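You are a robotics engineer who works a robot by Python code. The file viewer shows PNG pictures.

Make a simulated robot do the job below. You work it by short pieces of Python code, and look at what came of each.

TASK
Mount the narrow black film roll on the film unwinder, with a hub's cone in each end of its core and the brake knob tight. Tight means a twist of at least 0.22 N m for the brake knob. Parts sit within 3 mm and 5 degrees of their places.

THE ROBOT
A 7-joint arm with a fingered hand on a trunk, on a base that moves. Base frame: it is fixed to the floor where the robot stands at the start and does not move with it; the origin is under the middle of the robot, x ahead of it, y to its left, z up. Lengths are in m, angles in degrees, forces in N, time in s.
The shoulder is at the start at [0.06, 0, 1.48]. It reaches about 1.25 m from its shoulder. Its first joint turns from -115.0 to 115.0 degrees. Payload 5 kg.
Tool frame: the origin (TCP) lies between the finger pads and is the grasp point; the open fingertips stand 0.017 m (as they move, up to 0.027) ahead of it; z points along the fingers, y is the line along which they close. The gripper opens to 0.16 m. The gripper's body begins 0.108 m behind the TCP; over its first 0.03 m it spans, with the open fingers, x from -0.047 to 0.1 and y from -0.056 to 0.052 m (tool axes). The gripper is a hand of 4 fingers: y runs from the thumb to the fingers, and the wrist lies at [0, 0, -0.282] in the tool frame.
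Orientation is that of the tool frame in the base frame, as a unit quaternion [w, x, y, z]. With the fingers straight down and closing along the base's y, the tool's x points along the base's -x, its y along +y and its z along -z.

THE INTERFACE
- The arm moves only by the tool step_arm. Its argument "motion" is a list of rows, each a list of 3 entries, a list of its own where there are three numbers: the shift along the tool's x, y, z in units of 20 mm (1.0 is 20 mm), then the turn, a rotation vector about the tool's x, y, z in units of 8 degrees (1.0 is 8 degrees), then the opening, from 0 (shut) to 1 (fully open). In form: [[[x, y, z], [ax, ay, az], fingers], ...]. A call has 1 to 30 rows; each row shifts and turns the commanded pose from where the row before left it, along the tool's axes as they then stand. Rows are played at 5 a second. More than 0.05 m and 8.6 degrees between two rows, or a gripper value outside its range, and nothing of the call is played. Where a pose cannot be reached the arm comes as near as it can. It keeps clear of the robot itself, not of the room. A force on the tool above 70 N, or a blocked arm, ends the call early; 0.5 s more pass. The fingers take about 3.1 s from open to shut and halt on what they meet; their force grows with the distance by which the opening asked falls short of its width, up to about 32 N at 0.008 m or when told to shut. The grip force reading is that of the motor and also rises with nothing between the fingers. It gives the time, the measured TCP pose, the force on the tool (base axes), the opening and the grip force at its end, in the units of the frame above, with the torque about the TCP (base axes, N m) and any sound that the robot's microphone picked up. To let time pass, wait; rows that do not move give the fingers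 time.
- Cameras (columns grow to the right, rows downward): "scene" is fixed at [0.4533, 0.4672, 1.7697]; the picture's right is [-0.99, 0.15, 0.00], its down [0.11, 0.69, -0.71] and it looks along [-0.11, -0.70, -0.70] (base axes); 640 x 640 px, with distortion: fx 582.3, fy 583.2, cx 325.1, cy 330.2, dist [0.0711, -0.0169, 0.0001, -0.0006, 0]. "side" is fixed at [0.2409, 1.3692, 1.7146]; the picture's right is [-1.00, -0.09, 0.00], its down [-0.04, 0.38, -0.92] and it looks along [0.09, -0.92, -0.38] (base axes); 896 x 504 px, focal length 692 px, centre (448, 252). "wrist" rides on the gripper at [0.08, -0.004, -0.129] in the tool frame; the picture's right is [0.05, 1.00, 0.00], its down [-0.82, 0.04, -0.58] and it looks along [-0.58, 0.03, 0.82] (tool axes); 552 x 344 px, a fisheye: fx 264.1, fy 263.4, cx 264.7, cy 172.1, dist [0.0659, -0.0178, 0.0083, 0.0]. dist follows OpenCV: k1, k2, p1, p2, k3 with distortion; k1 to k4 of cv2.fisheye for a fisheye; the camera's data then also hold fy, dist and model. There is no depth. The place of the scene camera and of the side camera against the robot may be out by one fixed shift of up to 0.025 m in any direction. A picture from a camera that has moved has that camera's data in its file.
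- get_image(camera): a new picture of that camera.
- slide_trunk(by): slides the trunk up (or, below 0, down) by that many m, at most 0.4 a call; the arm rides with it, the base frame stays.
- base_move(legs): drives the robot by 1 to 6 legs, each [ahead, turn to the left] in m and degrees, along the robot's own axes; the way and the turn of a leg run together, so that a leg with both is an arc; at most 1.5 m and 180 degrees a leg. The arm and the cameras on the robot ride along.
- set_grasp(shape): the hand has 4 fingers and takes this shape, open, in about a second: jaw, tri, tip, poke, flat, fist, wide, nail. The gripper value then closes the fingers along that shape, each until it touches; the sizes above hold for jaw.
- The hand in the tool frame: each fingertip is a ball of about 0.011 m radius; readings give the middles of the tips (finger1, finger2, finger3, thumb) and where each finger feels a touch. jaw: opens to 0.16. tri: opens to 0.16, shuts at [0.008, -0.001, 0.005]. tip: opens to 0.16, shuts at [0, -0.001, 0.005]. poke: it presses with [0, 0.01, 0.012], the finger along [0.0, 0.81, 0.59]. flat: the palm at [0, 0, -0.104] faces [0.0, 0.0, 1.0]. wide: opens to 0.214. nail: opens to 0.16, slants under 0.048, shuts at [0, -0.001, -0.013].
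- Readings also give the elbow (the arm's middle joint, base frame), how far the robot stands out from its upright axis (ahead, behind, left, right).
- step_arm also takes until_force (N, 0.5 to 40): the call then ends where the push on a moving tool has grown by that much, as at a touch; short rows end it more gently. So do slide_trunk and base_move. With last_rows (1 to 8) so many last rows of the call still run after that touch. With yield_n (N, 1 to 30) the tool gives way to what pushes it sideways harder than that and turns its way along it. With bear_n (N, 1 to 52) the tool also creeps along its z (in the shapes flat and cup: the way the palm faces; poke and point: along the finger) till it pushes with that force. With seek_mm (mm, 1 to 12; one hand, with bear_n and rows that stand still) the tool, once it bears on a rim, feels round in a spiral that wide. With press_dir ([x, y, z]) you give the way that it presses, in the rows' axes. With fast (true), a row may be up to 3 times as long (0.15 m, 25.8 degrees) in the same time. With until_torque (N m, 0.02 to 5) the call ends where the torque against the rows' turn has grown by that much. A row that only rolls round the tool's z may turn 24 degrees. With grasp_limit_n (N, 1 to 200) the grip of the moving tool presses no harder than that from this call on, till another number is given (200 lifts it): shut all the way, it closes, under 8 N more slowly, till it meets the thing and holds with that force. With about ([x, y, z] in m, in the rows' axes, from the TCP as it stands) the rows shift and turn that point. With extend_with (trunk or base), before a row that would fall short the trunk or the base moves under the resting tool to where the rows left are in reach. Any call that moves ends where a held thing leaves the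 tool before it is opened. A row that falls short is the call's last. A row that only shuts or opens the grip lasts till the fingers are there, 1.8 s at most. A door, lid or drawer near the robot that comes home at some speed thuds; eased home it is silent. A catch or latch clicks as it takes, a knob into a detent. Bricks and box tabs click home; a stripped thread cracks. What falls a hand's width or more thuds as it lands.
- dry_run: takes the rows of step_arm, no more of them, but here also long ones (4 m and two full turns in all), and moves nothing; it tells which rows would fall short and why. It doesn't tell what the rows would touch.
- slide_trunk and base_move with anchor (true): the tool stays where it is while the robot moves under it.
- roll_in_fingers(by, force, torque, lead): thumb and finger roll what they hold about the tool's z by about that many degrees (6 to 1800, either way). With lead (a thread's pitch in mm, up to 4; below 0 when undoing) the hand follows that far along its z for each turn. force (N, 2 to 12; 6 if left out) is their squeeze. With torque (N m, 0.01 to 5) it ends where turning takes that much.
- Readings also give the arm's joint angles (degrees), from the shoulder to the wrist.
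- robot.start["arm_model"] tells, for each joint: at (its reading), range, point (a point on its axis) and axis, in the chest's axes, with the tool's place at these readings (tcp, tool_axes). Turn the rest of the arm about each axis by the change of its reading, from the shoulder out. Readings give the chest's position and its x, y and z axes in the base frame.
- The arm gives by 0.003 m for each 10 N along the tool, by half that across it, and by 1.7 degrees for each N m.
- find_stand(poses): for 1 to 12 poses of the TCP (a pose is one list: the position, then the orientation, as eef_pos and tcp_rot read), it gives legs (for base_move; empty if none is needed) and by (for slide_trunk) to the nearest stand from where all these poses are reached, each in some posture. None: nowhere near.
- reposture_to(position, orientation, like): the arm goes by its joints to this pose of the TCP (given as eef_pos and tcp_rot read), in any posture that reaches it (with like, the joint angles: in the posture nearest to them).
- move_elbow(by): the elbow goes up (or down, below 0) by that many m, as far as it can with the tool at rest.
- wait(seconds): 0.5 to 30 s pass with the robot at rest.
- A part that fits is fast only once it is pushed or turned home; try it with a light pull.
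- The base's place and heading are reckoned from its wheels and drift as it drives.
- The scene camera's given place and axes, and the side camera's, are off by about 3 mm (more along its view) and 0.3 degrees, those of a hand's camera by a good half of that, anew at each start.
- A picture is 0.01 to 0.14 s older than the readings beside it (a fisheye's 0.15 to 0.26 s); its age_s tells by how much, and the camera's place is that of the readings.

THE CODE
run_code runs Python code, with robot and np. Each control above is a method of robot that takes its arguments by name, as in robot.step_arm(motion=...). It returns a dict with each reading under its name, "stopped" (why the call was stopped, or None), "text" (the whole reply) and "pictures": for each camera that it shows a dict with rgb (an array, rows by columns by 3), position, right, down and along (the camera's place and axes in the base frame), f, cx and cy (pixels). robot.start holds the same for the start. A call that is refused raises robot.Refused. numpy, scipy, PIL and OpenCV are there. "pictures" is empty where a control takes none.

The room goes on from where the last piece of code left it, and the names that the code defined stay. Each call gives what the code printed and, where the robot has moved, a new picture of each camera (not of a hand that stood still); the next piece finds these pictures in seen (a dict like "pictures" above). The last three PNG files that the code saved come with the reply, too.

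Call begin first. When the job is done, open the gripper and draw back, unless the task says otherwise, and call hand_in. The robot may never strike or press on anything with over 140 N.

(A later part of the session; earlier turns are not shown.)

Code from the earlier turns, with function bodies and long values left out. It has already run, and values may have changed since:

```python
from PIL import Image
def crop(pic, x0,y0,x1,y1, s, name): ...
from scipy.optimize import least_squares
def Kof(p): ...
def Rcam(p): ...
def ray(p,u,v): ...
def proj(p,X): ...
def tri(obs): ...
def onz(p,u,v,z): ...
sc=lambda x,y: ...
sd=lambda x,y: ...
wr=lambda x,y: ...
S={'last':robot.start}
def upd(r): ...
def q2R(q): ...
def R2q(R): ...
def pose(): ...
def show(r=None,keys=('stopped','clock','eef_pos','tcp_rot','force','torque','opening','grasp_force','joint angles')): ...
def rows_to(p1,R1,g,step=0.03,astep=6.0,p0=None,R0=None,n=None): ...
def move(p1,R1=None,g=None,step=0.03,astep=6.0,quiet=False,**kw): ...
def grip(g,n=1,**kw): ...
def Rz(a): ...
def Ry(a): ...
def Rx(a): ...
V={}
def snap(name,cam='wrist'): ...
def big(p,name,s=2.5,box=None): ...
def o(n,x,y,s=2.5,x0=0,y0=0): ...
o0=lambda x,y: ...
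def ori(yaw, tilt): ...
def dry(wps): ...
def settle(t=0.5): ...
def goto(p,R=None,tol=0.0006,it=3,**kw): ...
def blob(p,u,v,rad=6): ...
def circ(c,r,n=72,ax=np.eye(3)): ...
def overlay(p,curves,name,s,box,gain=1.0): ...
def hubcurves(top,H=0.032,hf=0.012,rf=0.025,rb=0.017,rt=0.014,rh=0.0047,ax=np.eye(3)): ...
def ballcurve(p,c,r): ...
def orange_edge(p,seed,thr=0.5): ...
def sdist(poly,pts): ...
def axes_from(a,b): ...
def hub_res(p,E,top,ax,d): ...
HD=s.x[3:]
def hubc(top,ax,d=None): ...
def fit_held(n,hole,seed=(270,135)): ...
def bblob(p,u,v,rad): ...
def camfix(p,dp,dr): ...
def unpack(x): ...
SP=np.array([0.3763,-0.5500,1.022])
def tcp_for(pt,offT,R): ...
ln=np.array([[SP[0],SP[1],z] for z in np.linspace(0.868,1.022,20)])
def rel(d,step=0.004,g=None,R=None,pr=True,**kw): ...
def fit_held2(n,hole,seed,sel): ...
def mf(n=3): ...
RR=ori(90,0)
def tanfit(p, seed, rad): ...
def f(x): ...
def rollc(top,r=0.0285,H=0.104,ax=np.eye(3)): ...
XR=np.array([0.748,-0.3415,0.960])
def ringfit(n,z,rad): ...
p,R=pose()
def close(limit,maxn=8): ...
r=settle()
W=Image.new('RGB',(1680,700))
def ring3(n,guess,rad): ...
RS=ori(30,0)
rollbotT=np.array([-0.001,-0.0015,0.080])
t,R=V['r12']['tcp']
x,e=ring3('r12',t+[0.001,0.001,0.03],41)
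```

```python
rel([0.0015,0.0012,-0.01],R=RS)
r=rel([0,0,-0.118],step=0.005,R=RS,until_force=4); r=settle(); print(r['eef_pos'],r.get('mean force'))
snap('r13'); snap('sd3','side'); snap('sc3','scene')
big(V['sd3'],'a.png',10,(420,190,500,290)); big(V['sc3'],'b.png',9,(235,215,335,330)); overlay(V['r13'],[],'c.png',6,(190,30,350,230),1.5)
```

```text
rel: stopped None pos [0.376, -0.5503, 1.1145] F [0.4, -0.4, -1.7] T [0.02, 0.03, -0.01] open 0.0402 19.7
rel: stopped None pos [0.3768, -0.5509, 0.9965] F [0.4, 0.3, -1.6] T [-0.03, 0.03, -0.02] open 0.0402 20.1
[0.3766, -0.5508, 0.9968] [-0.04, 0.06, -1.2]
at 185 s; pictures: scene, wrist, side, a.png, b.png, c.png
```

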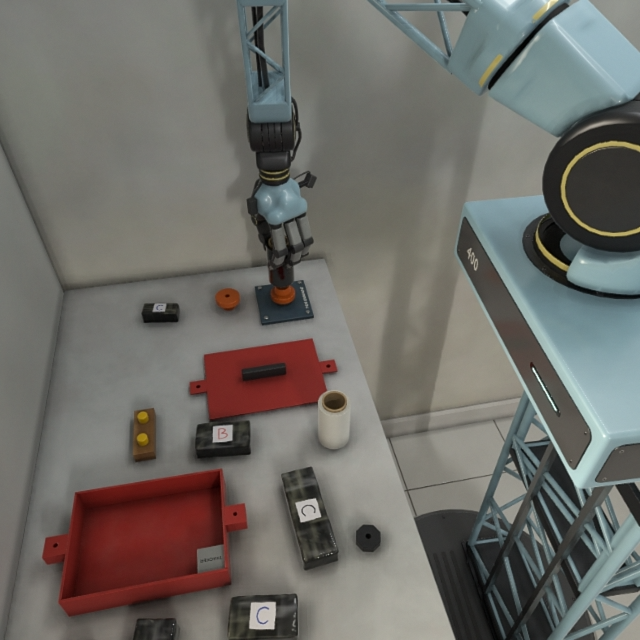

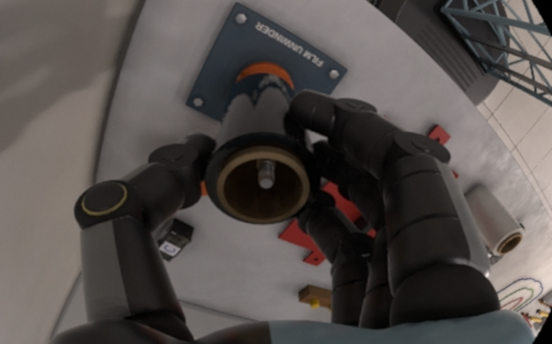

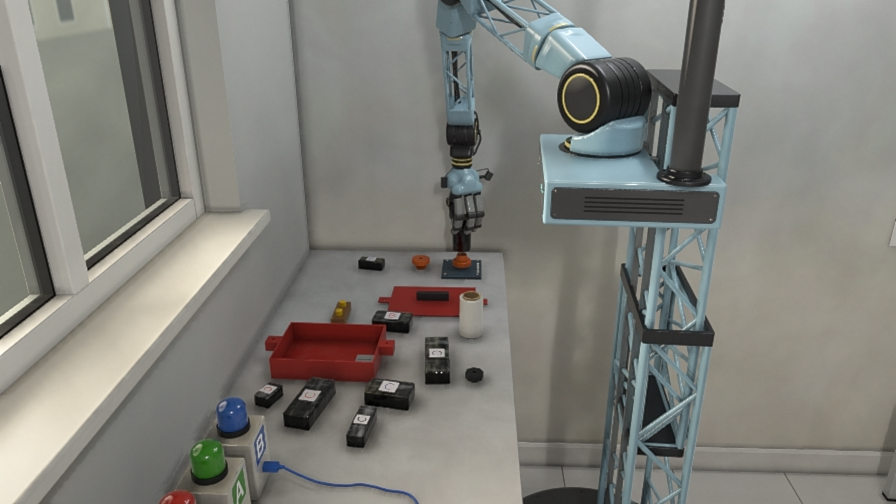

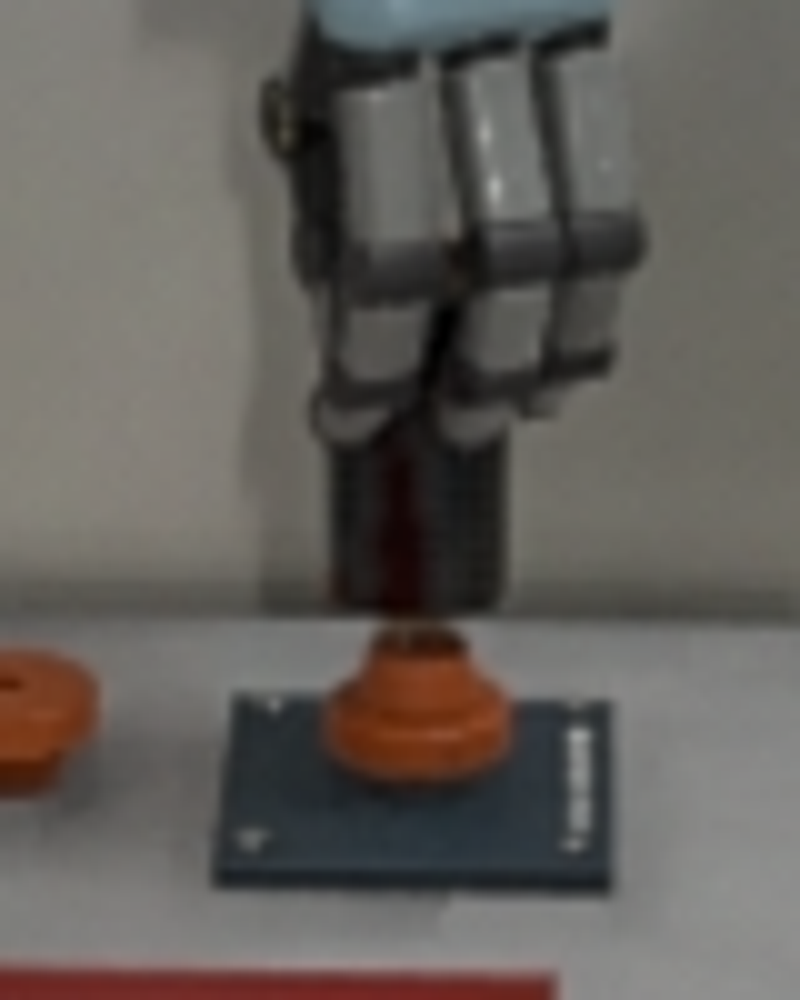

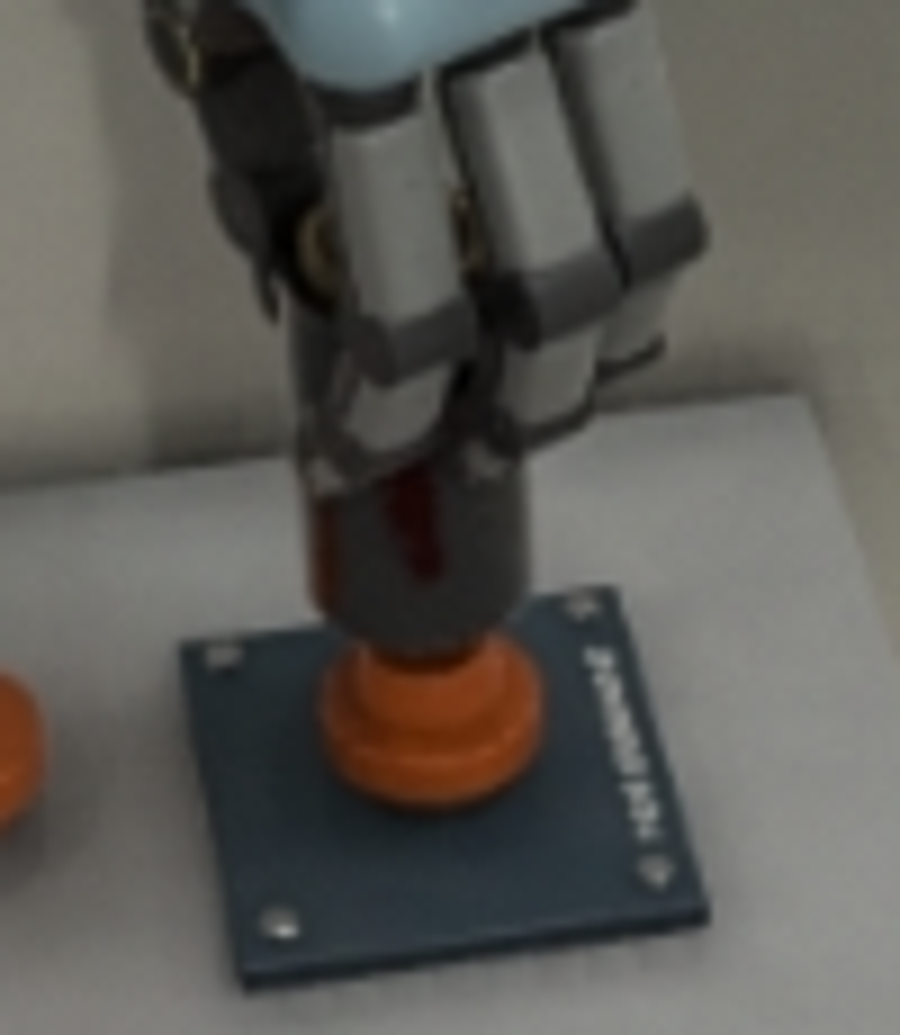

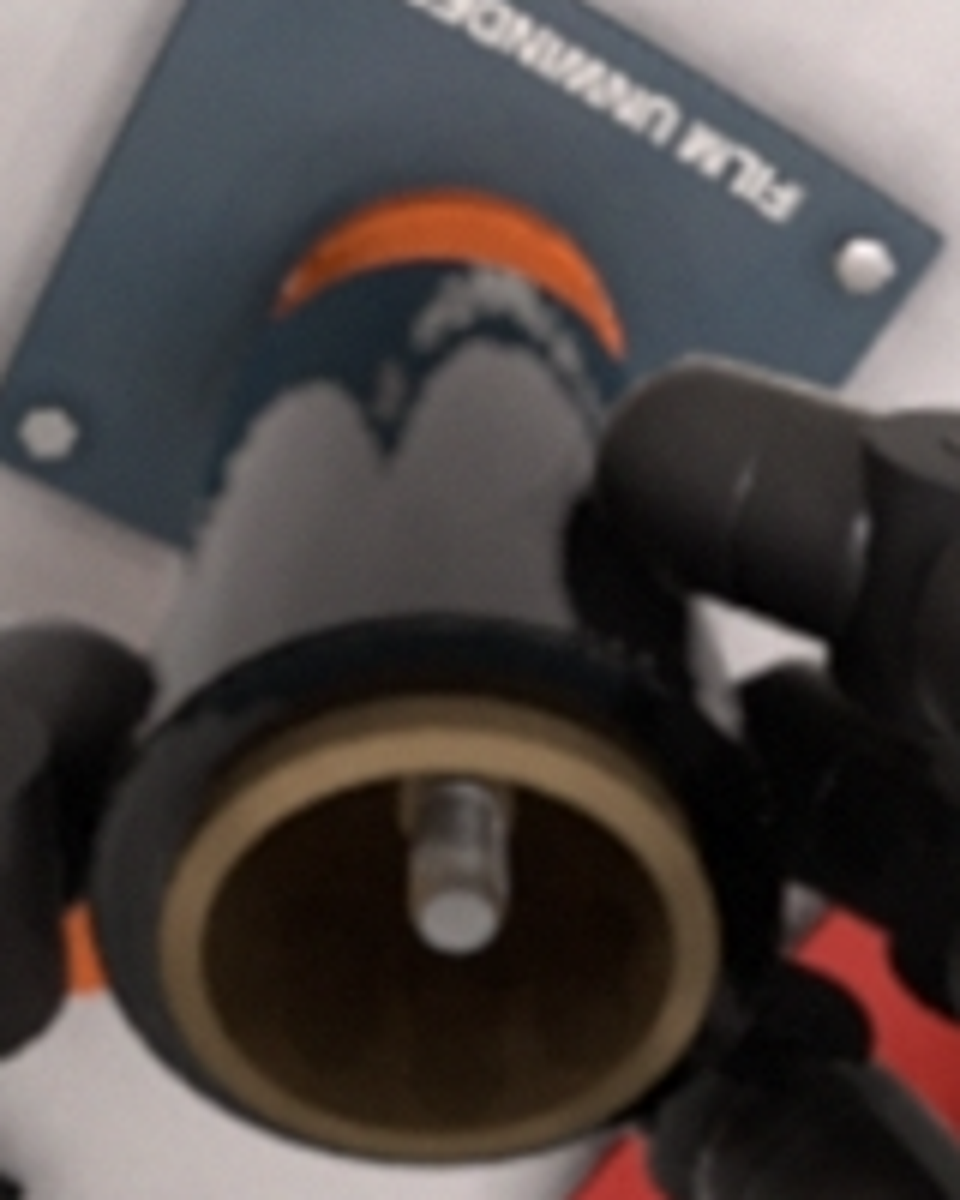

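```python
rel([-0.0006,0.0012,-0.002],R=RS)
r=rel([0,0,-0.034],step=0.0015,R=RS,until_force=5); print(mf(5),S['last']['eef_pos'])
snap('r14'); snap('sd4','side'); snap('sc4','scene')
big(V['sd4'],'a.png',10,(420,190,500,290)); big(V['sc4'],'b.png',9,(235,215,335,330)); overlay(V['r14'],[],'c.png',6,(190,30,350,250),1.5)
```

```text
rel: stopped None pos [0.3763, -0.5485, 0.9938] F [0.6, -0.6, -1.4] T [-0.02, 0.02, 0.02] open 0.0402 20.1
rel: stopped stopped in row 23: the force on the tool changed by as much as was asked; the commanded pose now lies on the row's line, as far along as the tool got pos [0.3743, -0.5501, 0.9658] F [-0.2, 0.1, -1.2] T [-0.01, 0.02, -0.03] open 0.0402 19.9
[-0.13  0.08 -1.21] [0.3744, -0.5502, 0.9658]
at 191 s; pictures: scene, wrist, side, a.png, b.png, c.png
```

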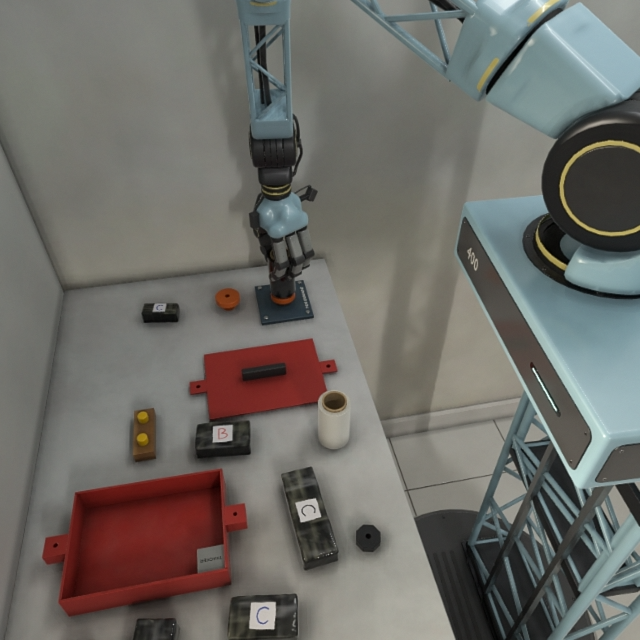

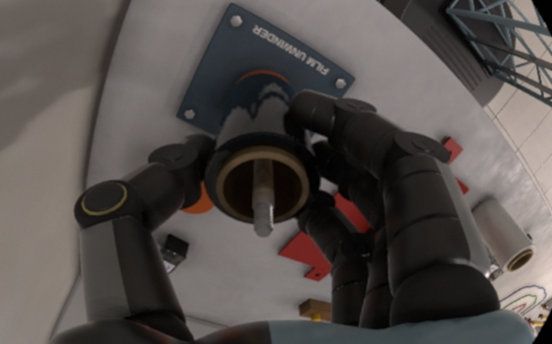

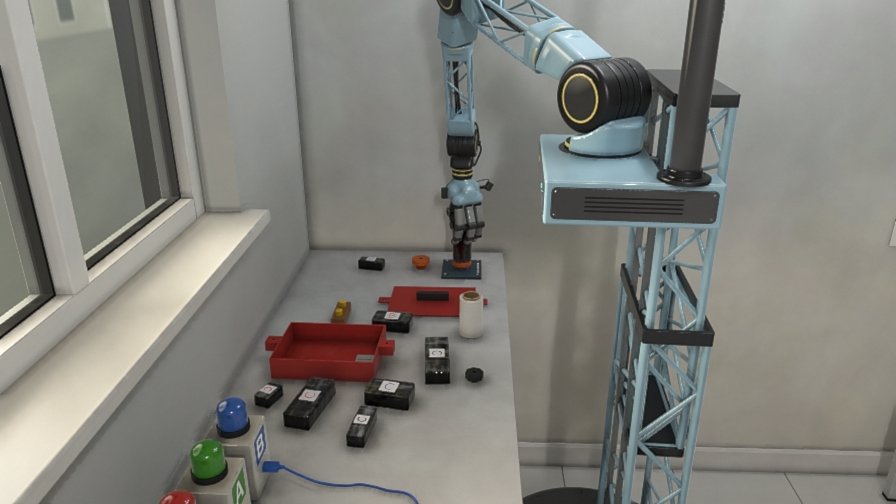

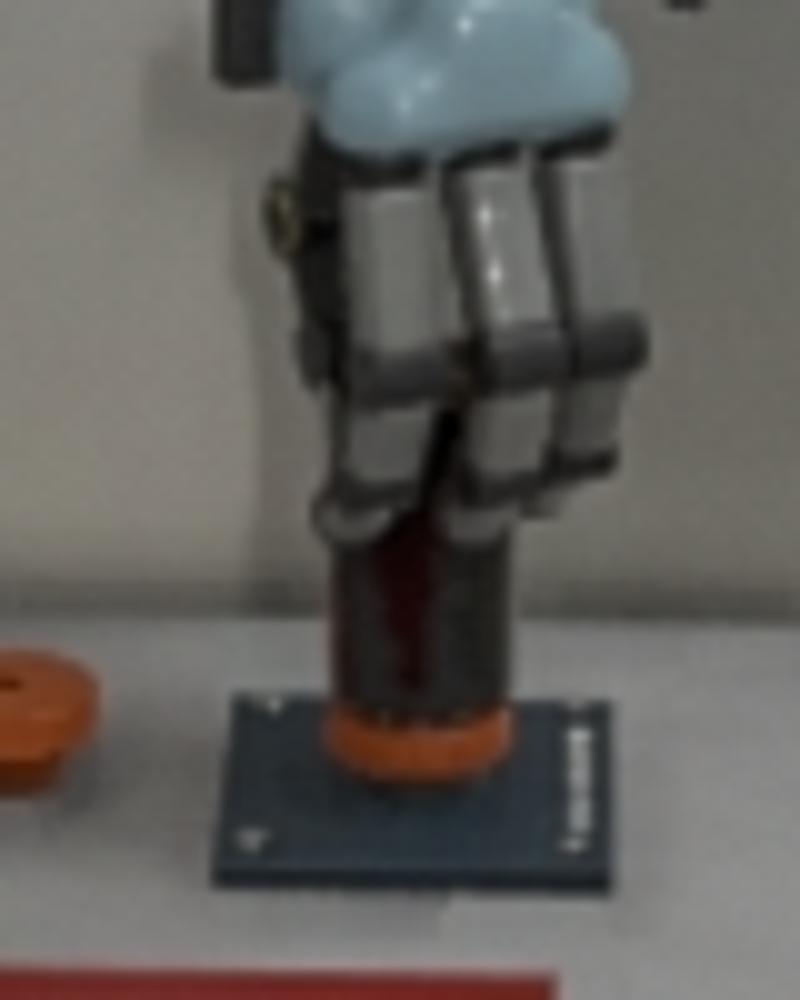

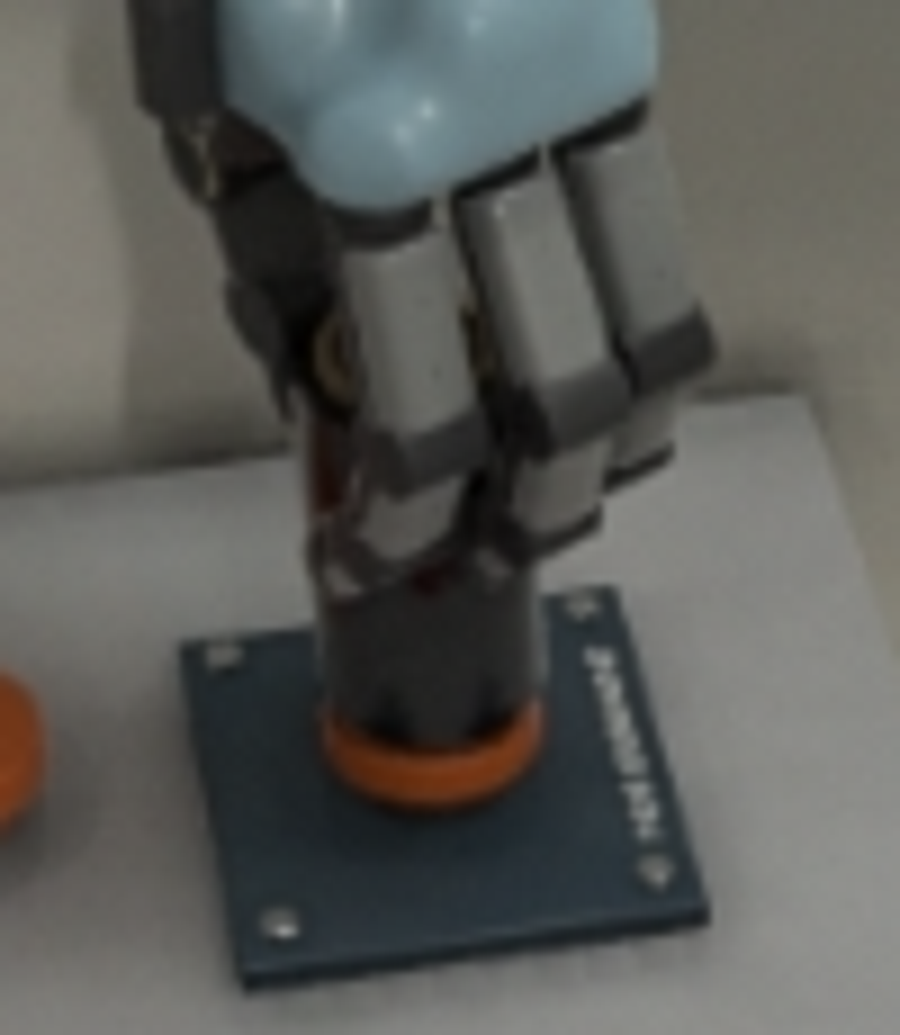

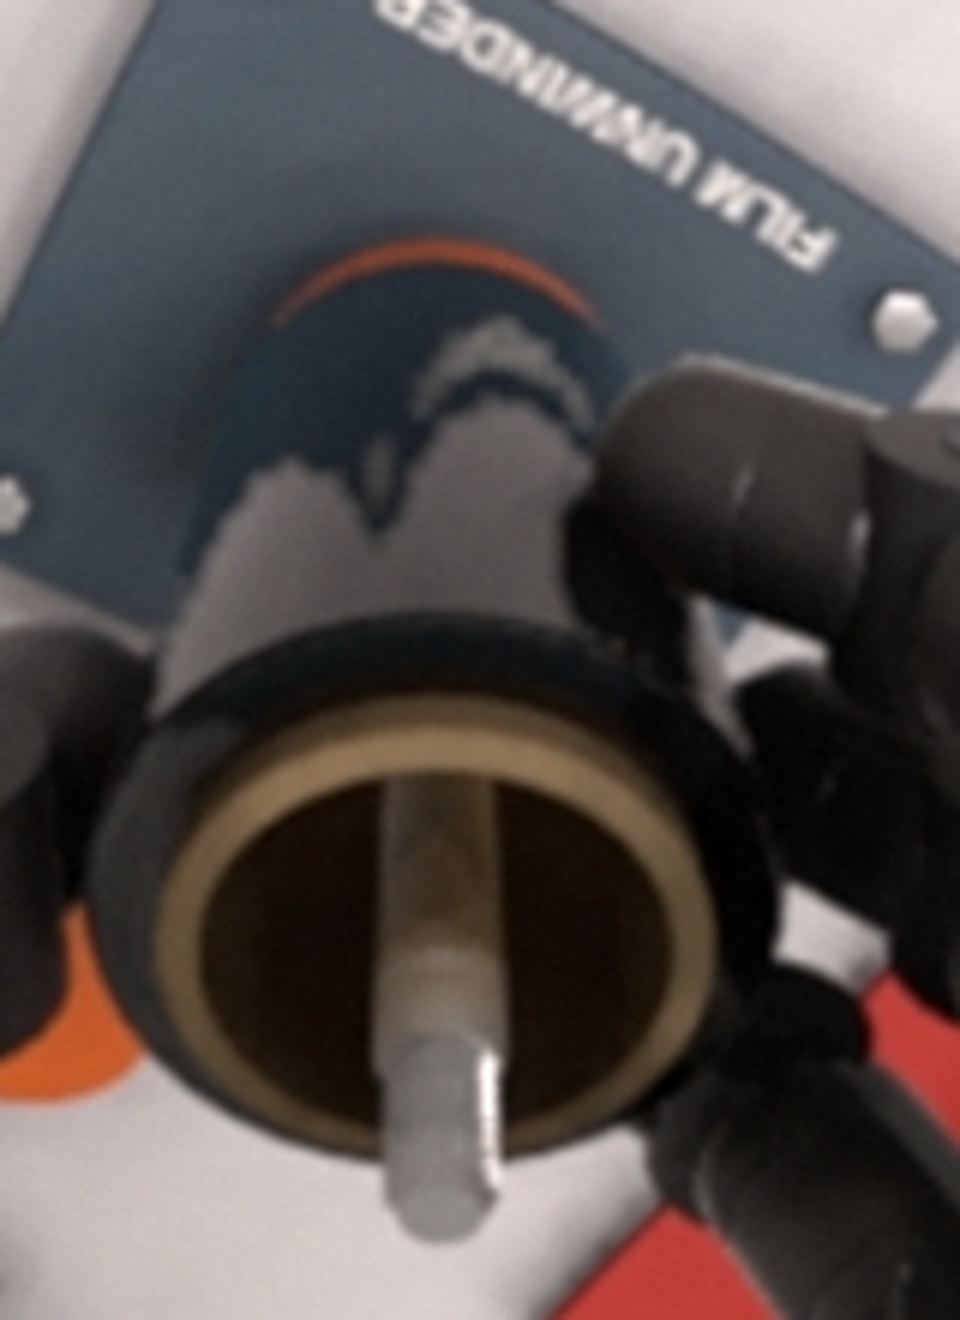

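```python
r=rel([0,0,-0.001],step=0.0005,R=RS); print(mf(4))
r=grip(0.55,3); print(r['opening'],r['force'],r['fingertips']); settle(); snap('r15')
r=rel([0,0,0.10],step=0.01,R=RS,until_force=5); settle(); snap('r16'); snap('sd5','side')
for n,rad in (('r15',41),('r16',24)):
    print(ring3(n,np.array([0.376,-0.55,0.996]),rad))
big(V['sd5'],'a.png',10,(420,190,500,290)); overlay(V['r16'],[ln]+rollc(np.array([0.376,-0.55,0.996])),'c.png',6,(190,30,350,200),1.5)
```

```text
rel: stopped None pos [0.3745, -0.5498, 0.9655] F [0.1, 0.0, 2.2] T [0.08, -0.02, 0.02] open 0.0402 20.6
[-0.09 -0.03  2.87]
0.0896 [0.2, -0.2, 0.6] [[0.0302, 0.0541, 0.0058], [-0.0003, 0.0546, 0.0065], [-0.029, 0.0543, 0.0064], [0.0001, -0.0605, 0.0044]]
rel: stopped None pos [0.374, -0.5473, 1.0632] F [0.0, -0.2, 0.4] T [-0.05, -0.02, 0.0] open 0.088 0.1
(array([ 0.3648, -0.5581,  1.0167]), np.float64(5.7591109795865885))
(array([ 0.3742, -0.5497,  0.9966]), np.float64(0.14945477134899549))
at 201 s; pictures: scene, wrist, side, a.png, c.png
```

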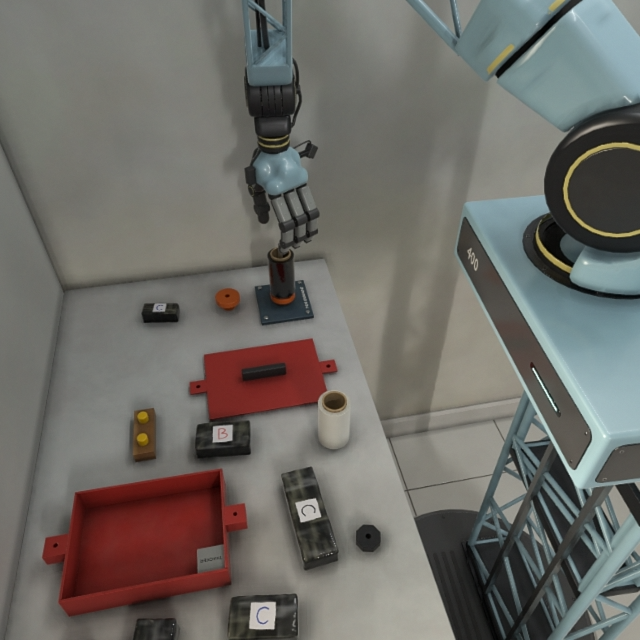

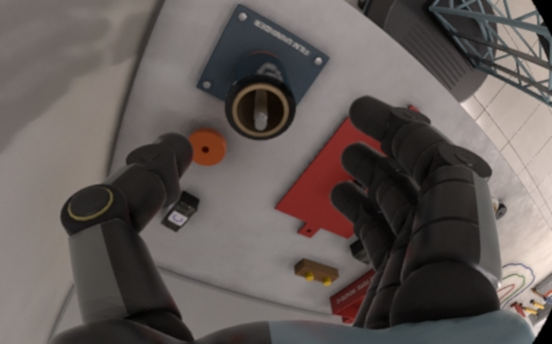

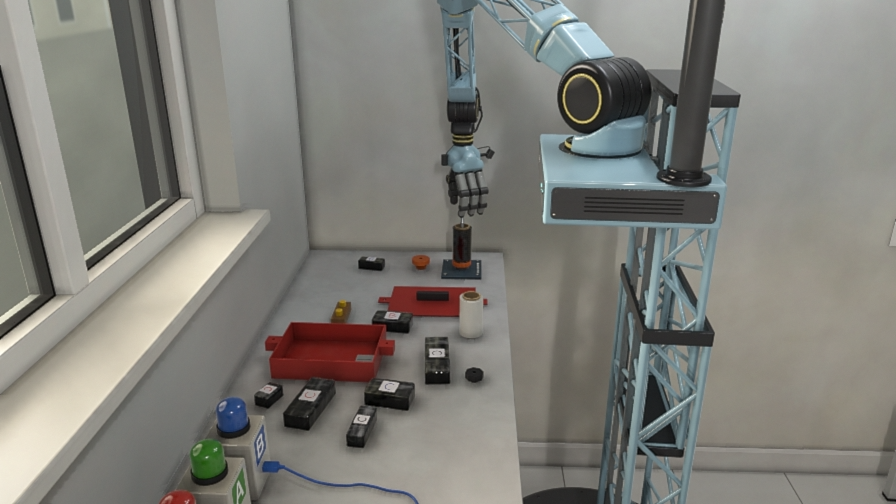

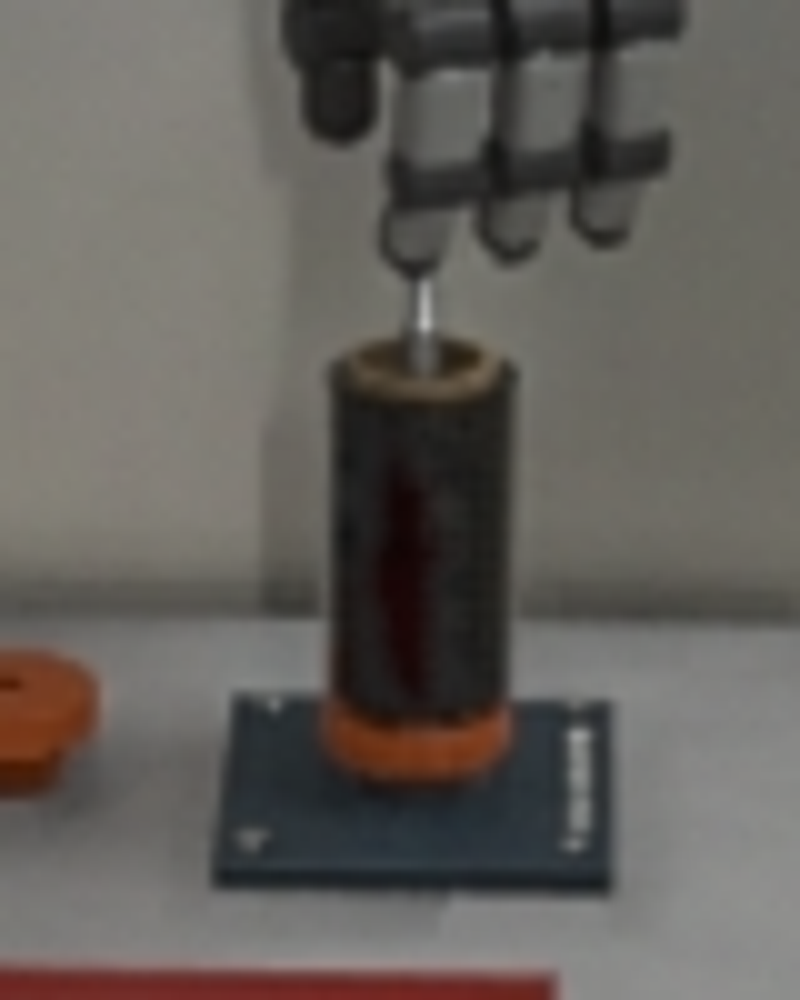

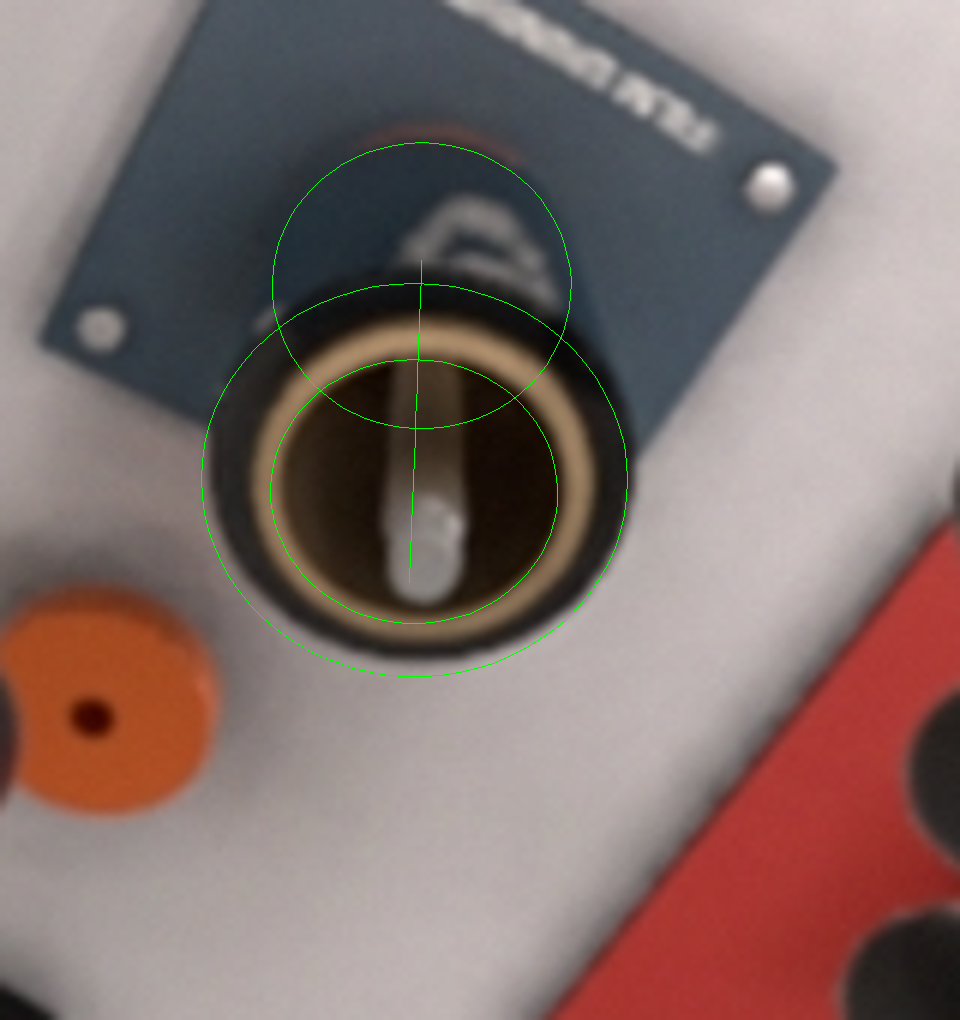

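```python
dry([([0.374,-0.547,1.09],RS),([0.503,-0.56,1.09],RS),([0.503,-0.56,0.88],RS),([0.503,-0.56,1.08],RS),([0.375,-0.55,1.08],RS),([0.375,-0.55,1.0],RS)])
S['g']=0.5
move([0.38,-0.548,1.09],RS,step=0.02)
move([0.503,-0.56,1.08],RS,step=0.02)
goto([0.503,-0.56,0.97],RS,step=0.015,it=1); snap('b1')
c=proj(V['b1'],np.array([0.503,-0.56,0.8823])); uv=blob(V['b1'],*c,8); print(c,uv,onz(V['b1'],*uv,0.8825))
big(V['b1'],'a.png')
```

```text
8 every row is in reach
fingertips at the last pose, as now bent (base frame): [[0.323, -0.52, 0.995], [0.348, -0.504, 0.995], [0.375, -0.49, 0.995], [0.404, -0.601, 0.997]]
move: stopped None pos [ 0.3821 -0.5493  1.0913] err mm [ 2.1 -1.3  1.3] ang 0.37 F [0.5, 0.1, 0.0]
move: stopped None pos [ 0.5016 -0.5602  1.0792] err mm [-1.4 -0.2 -0.8] ang 0.23 F [-0.9, -0.3, 0.2]
goto [ 0.5022 -0.5591  0.9696] err [-0.8  0.9 -0.4] n 0 F [0.15, 0.0, -0.3] J [36.5, 68.2, -21.9, 88.5, 41.3, 31.6, 158.4]
[262.8446 104.7551] (np.float64(264.5757353838643), np.float64(104.35652386183328)) [ 0.5018 -0.559   0.8825]
at 207 s; pictures: scene, wrist, side, a.png
```

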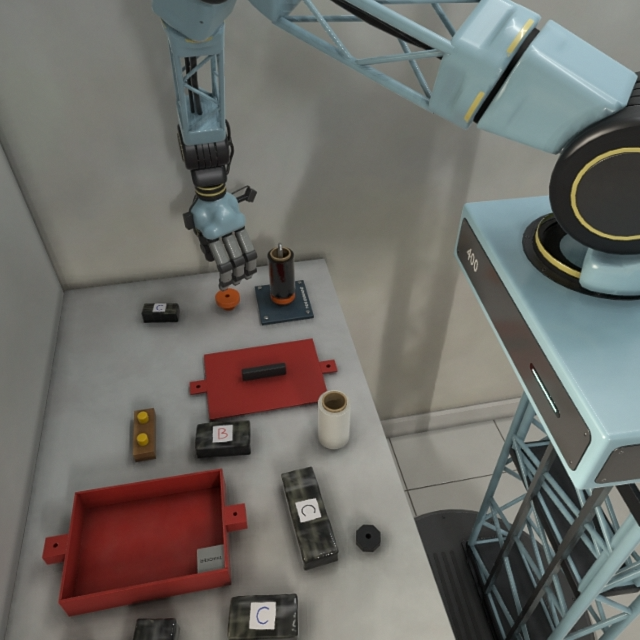

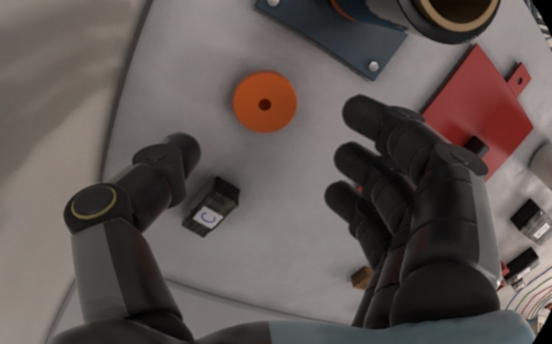

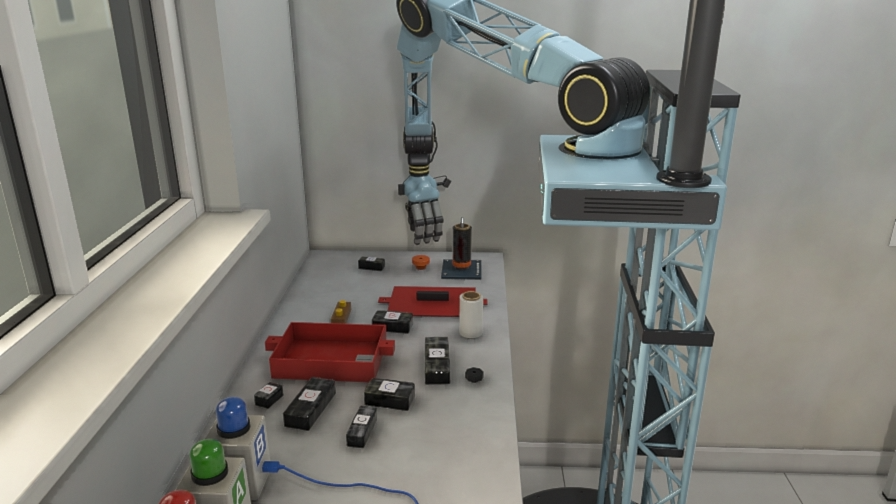

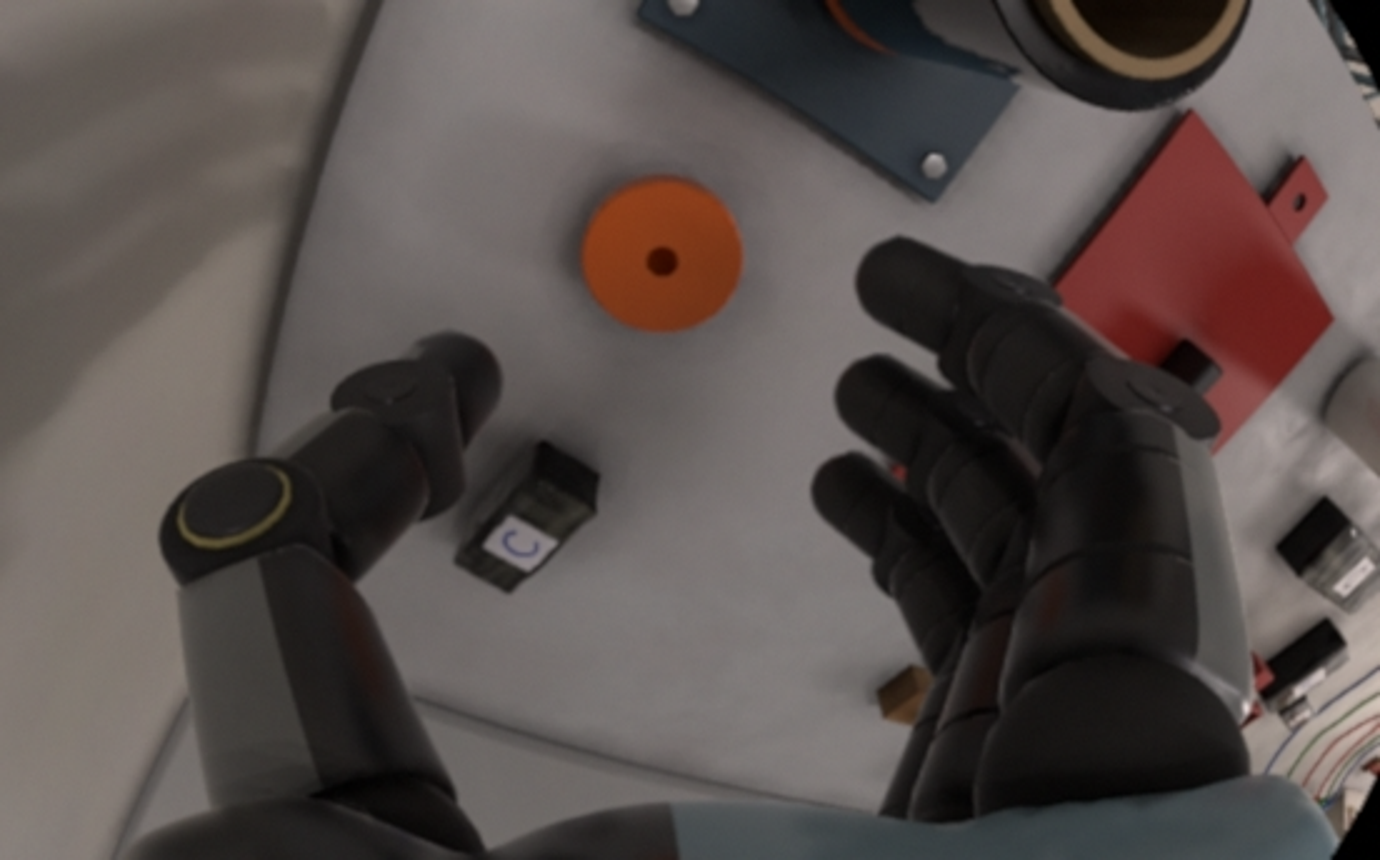

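```python
p,R=pose()
r=rel([0.5014-p[0],-0.5583-p[1],0.881-p[2]],step=0.006,R=RS,until_force=5); r=settle(); snap('b2'); print(r['eef_pos'],r['tcp_rot'])
c=proj(V['b2'],np.array([0.502,-0.559,0.8823])); uv=blob(V['b2'],*c,12); hb=onz(V['b2'],*uv,0.8825); t,R=pose(); print(c,uv,hb,R.T@(hb-t))
cb=proj(V['b1'],np.array([0.503,-0.56,0.8823])); print(tri([(V['b2'],*uv),(V['b1'],*blob(V['b1'],*cb,8))]))
AXD=np.diag([1.,-1,-1])
def hubBc(top,ax=np.eye(3)): # top = centre of the flange's upper face
    return hubc(top-HD[0]*ax[:,2],ax@AXD)+[circ(top,0.005,ax=ax)]
overlay(V['b2'],hubBc(hb),'a.png',5,(150,70,400,230),1.3)
```

```text
rel: stopped None pos [0.5006, -0.5574, 0.8807] F [1.2, -0.4, 0.6] T [-0.03, 0.01, 0.0] open 0.0791 0.0
[0.5006, -0.5577, 0.8809] [0.001, -0.258, 0.966, 0.0]
[260.6296 158.6322] (np.float64(260.80952228278295), np.float64(158.16931708881052)) [ 0.5016 -0.5591  0.8825] [-0.0001 -0.0017 -0.0016]
(array([ 0.5022, -0.5588,  0.8814]), [0.0, 0.0])
at 212 s; pictures: scene, wrist, side, a.png
```

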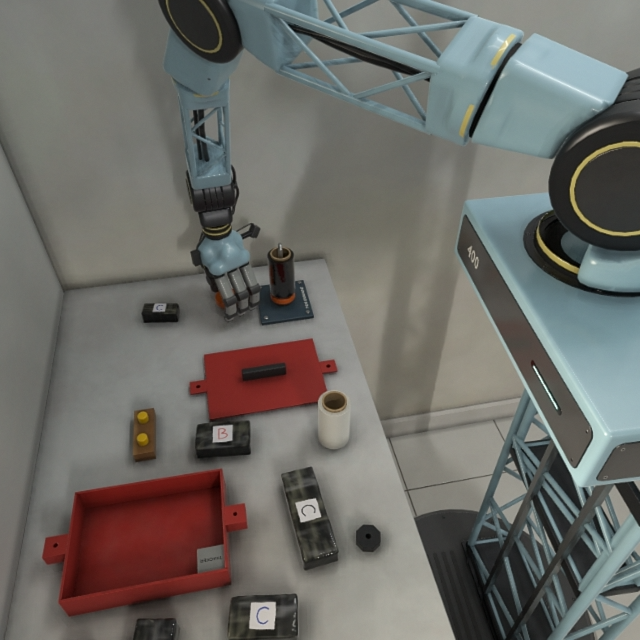

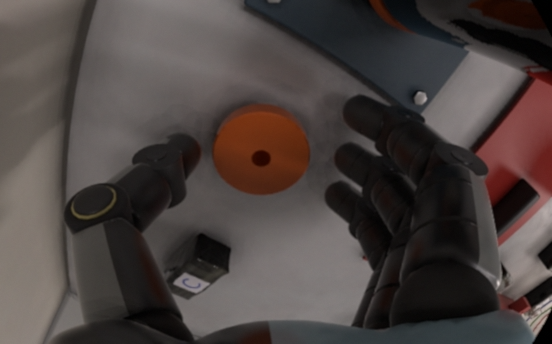

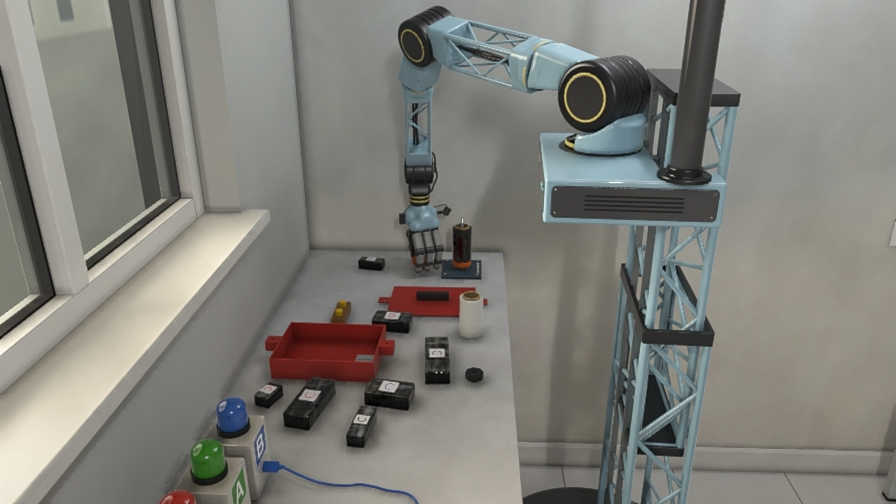

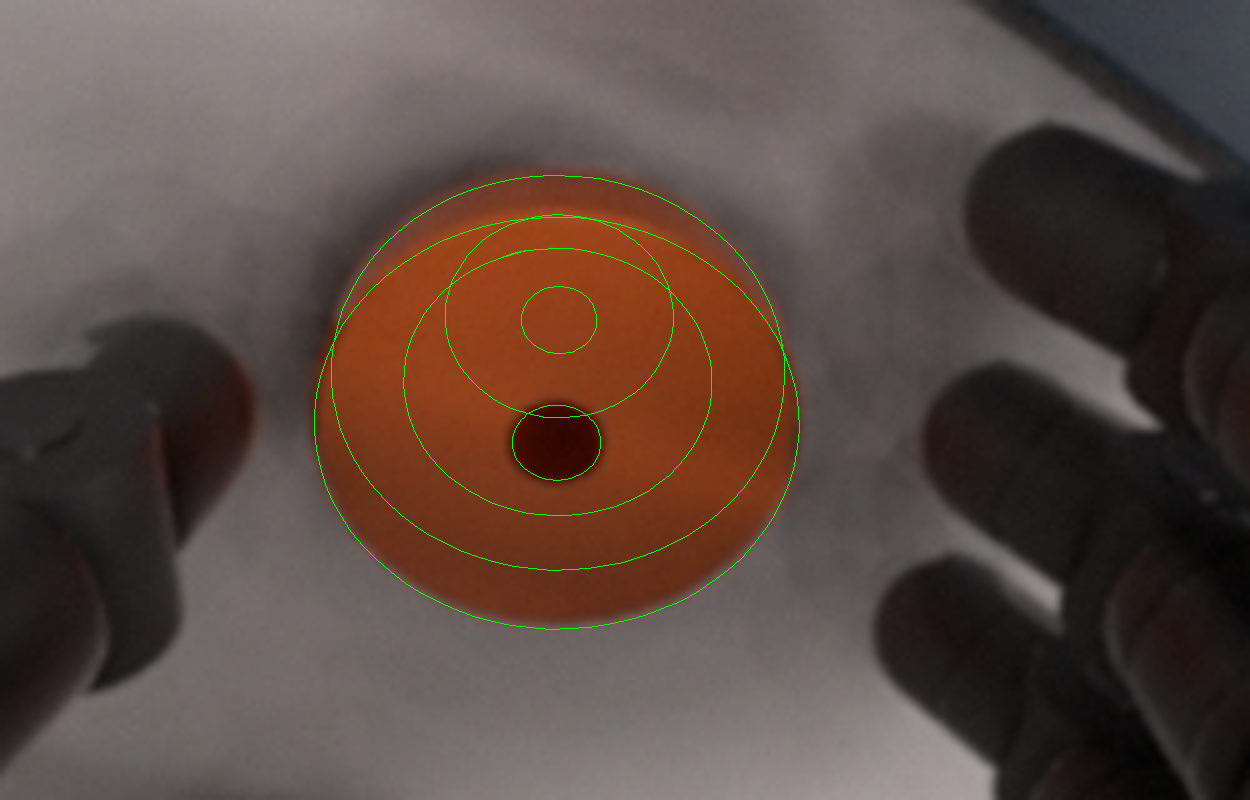

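```python
rel([0.001,-0.0017,-0.0003],R=RS); settle(); snap('b3')
r=close(18); print(r['text']); snap('b4')
r=rel([0,0,0.03],step=0.006,R=RS); r=settle(); print(r['eef_pos'],r.get('mean force'),r['opening']); snap('b5')
def fitB(n,sel=None):
    p=V[n]; t,R=p['tcp']; e=orange_edge(p,(262,135))
    if sel: e=e[sel(e)]
    h=np.array(blob(p,*blob(p,264,158,16),12))
    def g(x):
        ax=axes_from(*x[3:]); return np.concatenate([hub_res(p,e,x[:3]-HD[0]*ax[:,2],ax@AXD,HD),4*(proj(p,x[:3])-h),x[3:]*0.15])
    s=least_squares(g,[*(t+[0,0,0.001]),0,0],loss='soft_l1',f_scale=0.4,x_scale=[.001]*3+[1,1])
    print(n,s.x,np.sqrt(np.mean(s.fun**2)),'tool',R.T@(s.x[:3]-t),'hole px',h)
    return s.x
W=Image.new('RGB',(1800,600))
for i,n in enumerate(['b3','b4','b5']):
    x=fitB(n); W.paste(overlay(V[n],hubBc(x[:3],axes_from(*x[3:])),None,5,(205,90,325,210),1.4),(600*i,0))
W.save('a.png')
```

```text
rel: stopped None pos [0.5021, -0.5605, 0.8804] F [-0.5, 0.0, -0.1] T [0.03, 0.0, 0.01] open 0.0791 0.1
clock: 221.5
eef_pos: [0.5022, -0.5605, 0.8803]
tcp_rot: [0.001, -0.258, 0.966, 0.0]
force: [0.2, 0.8, -0.6]
mean force: [0.45, 0.02, -0.34]
torque: [0.02, 0.02, 0.0]
opening: 0.0369
grasp_force: 13.0
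shape: jaw
fingertips: [[0.03, 0.02, 0.0058], [0.0006, 0.035, 0.0059], [-0.0302, 0.0091, 0.0061], [-0.0005, -0.0373, 0.004]]
touch: [[0.0243, 0.0164, 0.0061], [0.0, 0.0268, 0.0064], [-0.0241, 0.0063, 0.0055], [0.0002, -0.0274, 0.0043]]
joint angles: [38.8, 77.2, -18.8, 81.8, 41.9, 28.1, 158.7]
elbow: [0.4381, -0.3182, 1.5545]
joints allow a turn about the tool's z of: [30.0, -360.0]
trunk travel left (down, up): [-0.835, 0.155]
robot x, y, heading: [0.0012, -0.0038, 0.3]
stands out: [0.559, 0.31, 0.35, 0.643]
chest position: [-0.0, 0.0004, 1.4827]
chest axes: [[1.0, 0.0, -0.0001], [0.0, 1.0, 0.0002], [0.0001, -0.0002, 1.0]]
rel: stopped None pos [0.5024, -0.5589, 0.9092] F [0.9, 0.7, -0.8] T [-0.02, -0.01, -0.02] open 0.0369 12.9
[0.5025, -0.559, 0.9092] [0.01, -0.15, -0.15] 0.0369
b3 [ 0.5013 -0.5594  0.8819  0.2819 -0.8837] 0.4622751220013964 tool [ 0.0001  0.0011 -0.0015] hole px [265.127  159.3868]
b4 [ 0.4995 -0.5591  0.8829  0.1891  0.4501] 1.3222957377943967 tool [ 0.0016  0.0026 -0.0026] hole px [268.855  157.9329]
b5 [ 0.5003 -0.5589  0.9118  1.3814 -0.954 ] 1.3154526436157974 tool [ 0.0019  0.0012 -0.0026] hole px [268.8796 157.9123]
at 223 s; pictures: scene, wrist, side, a.png
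```

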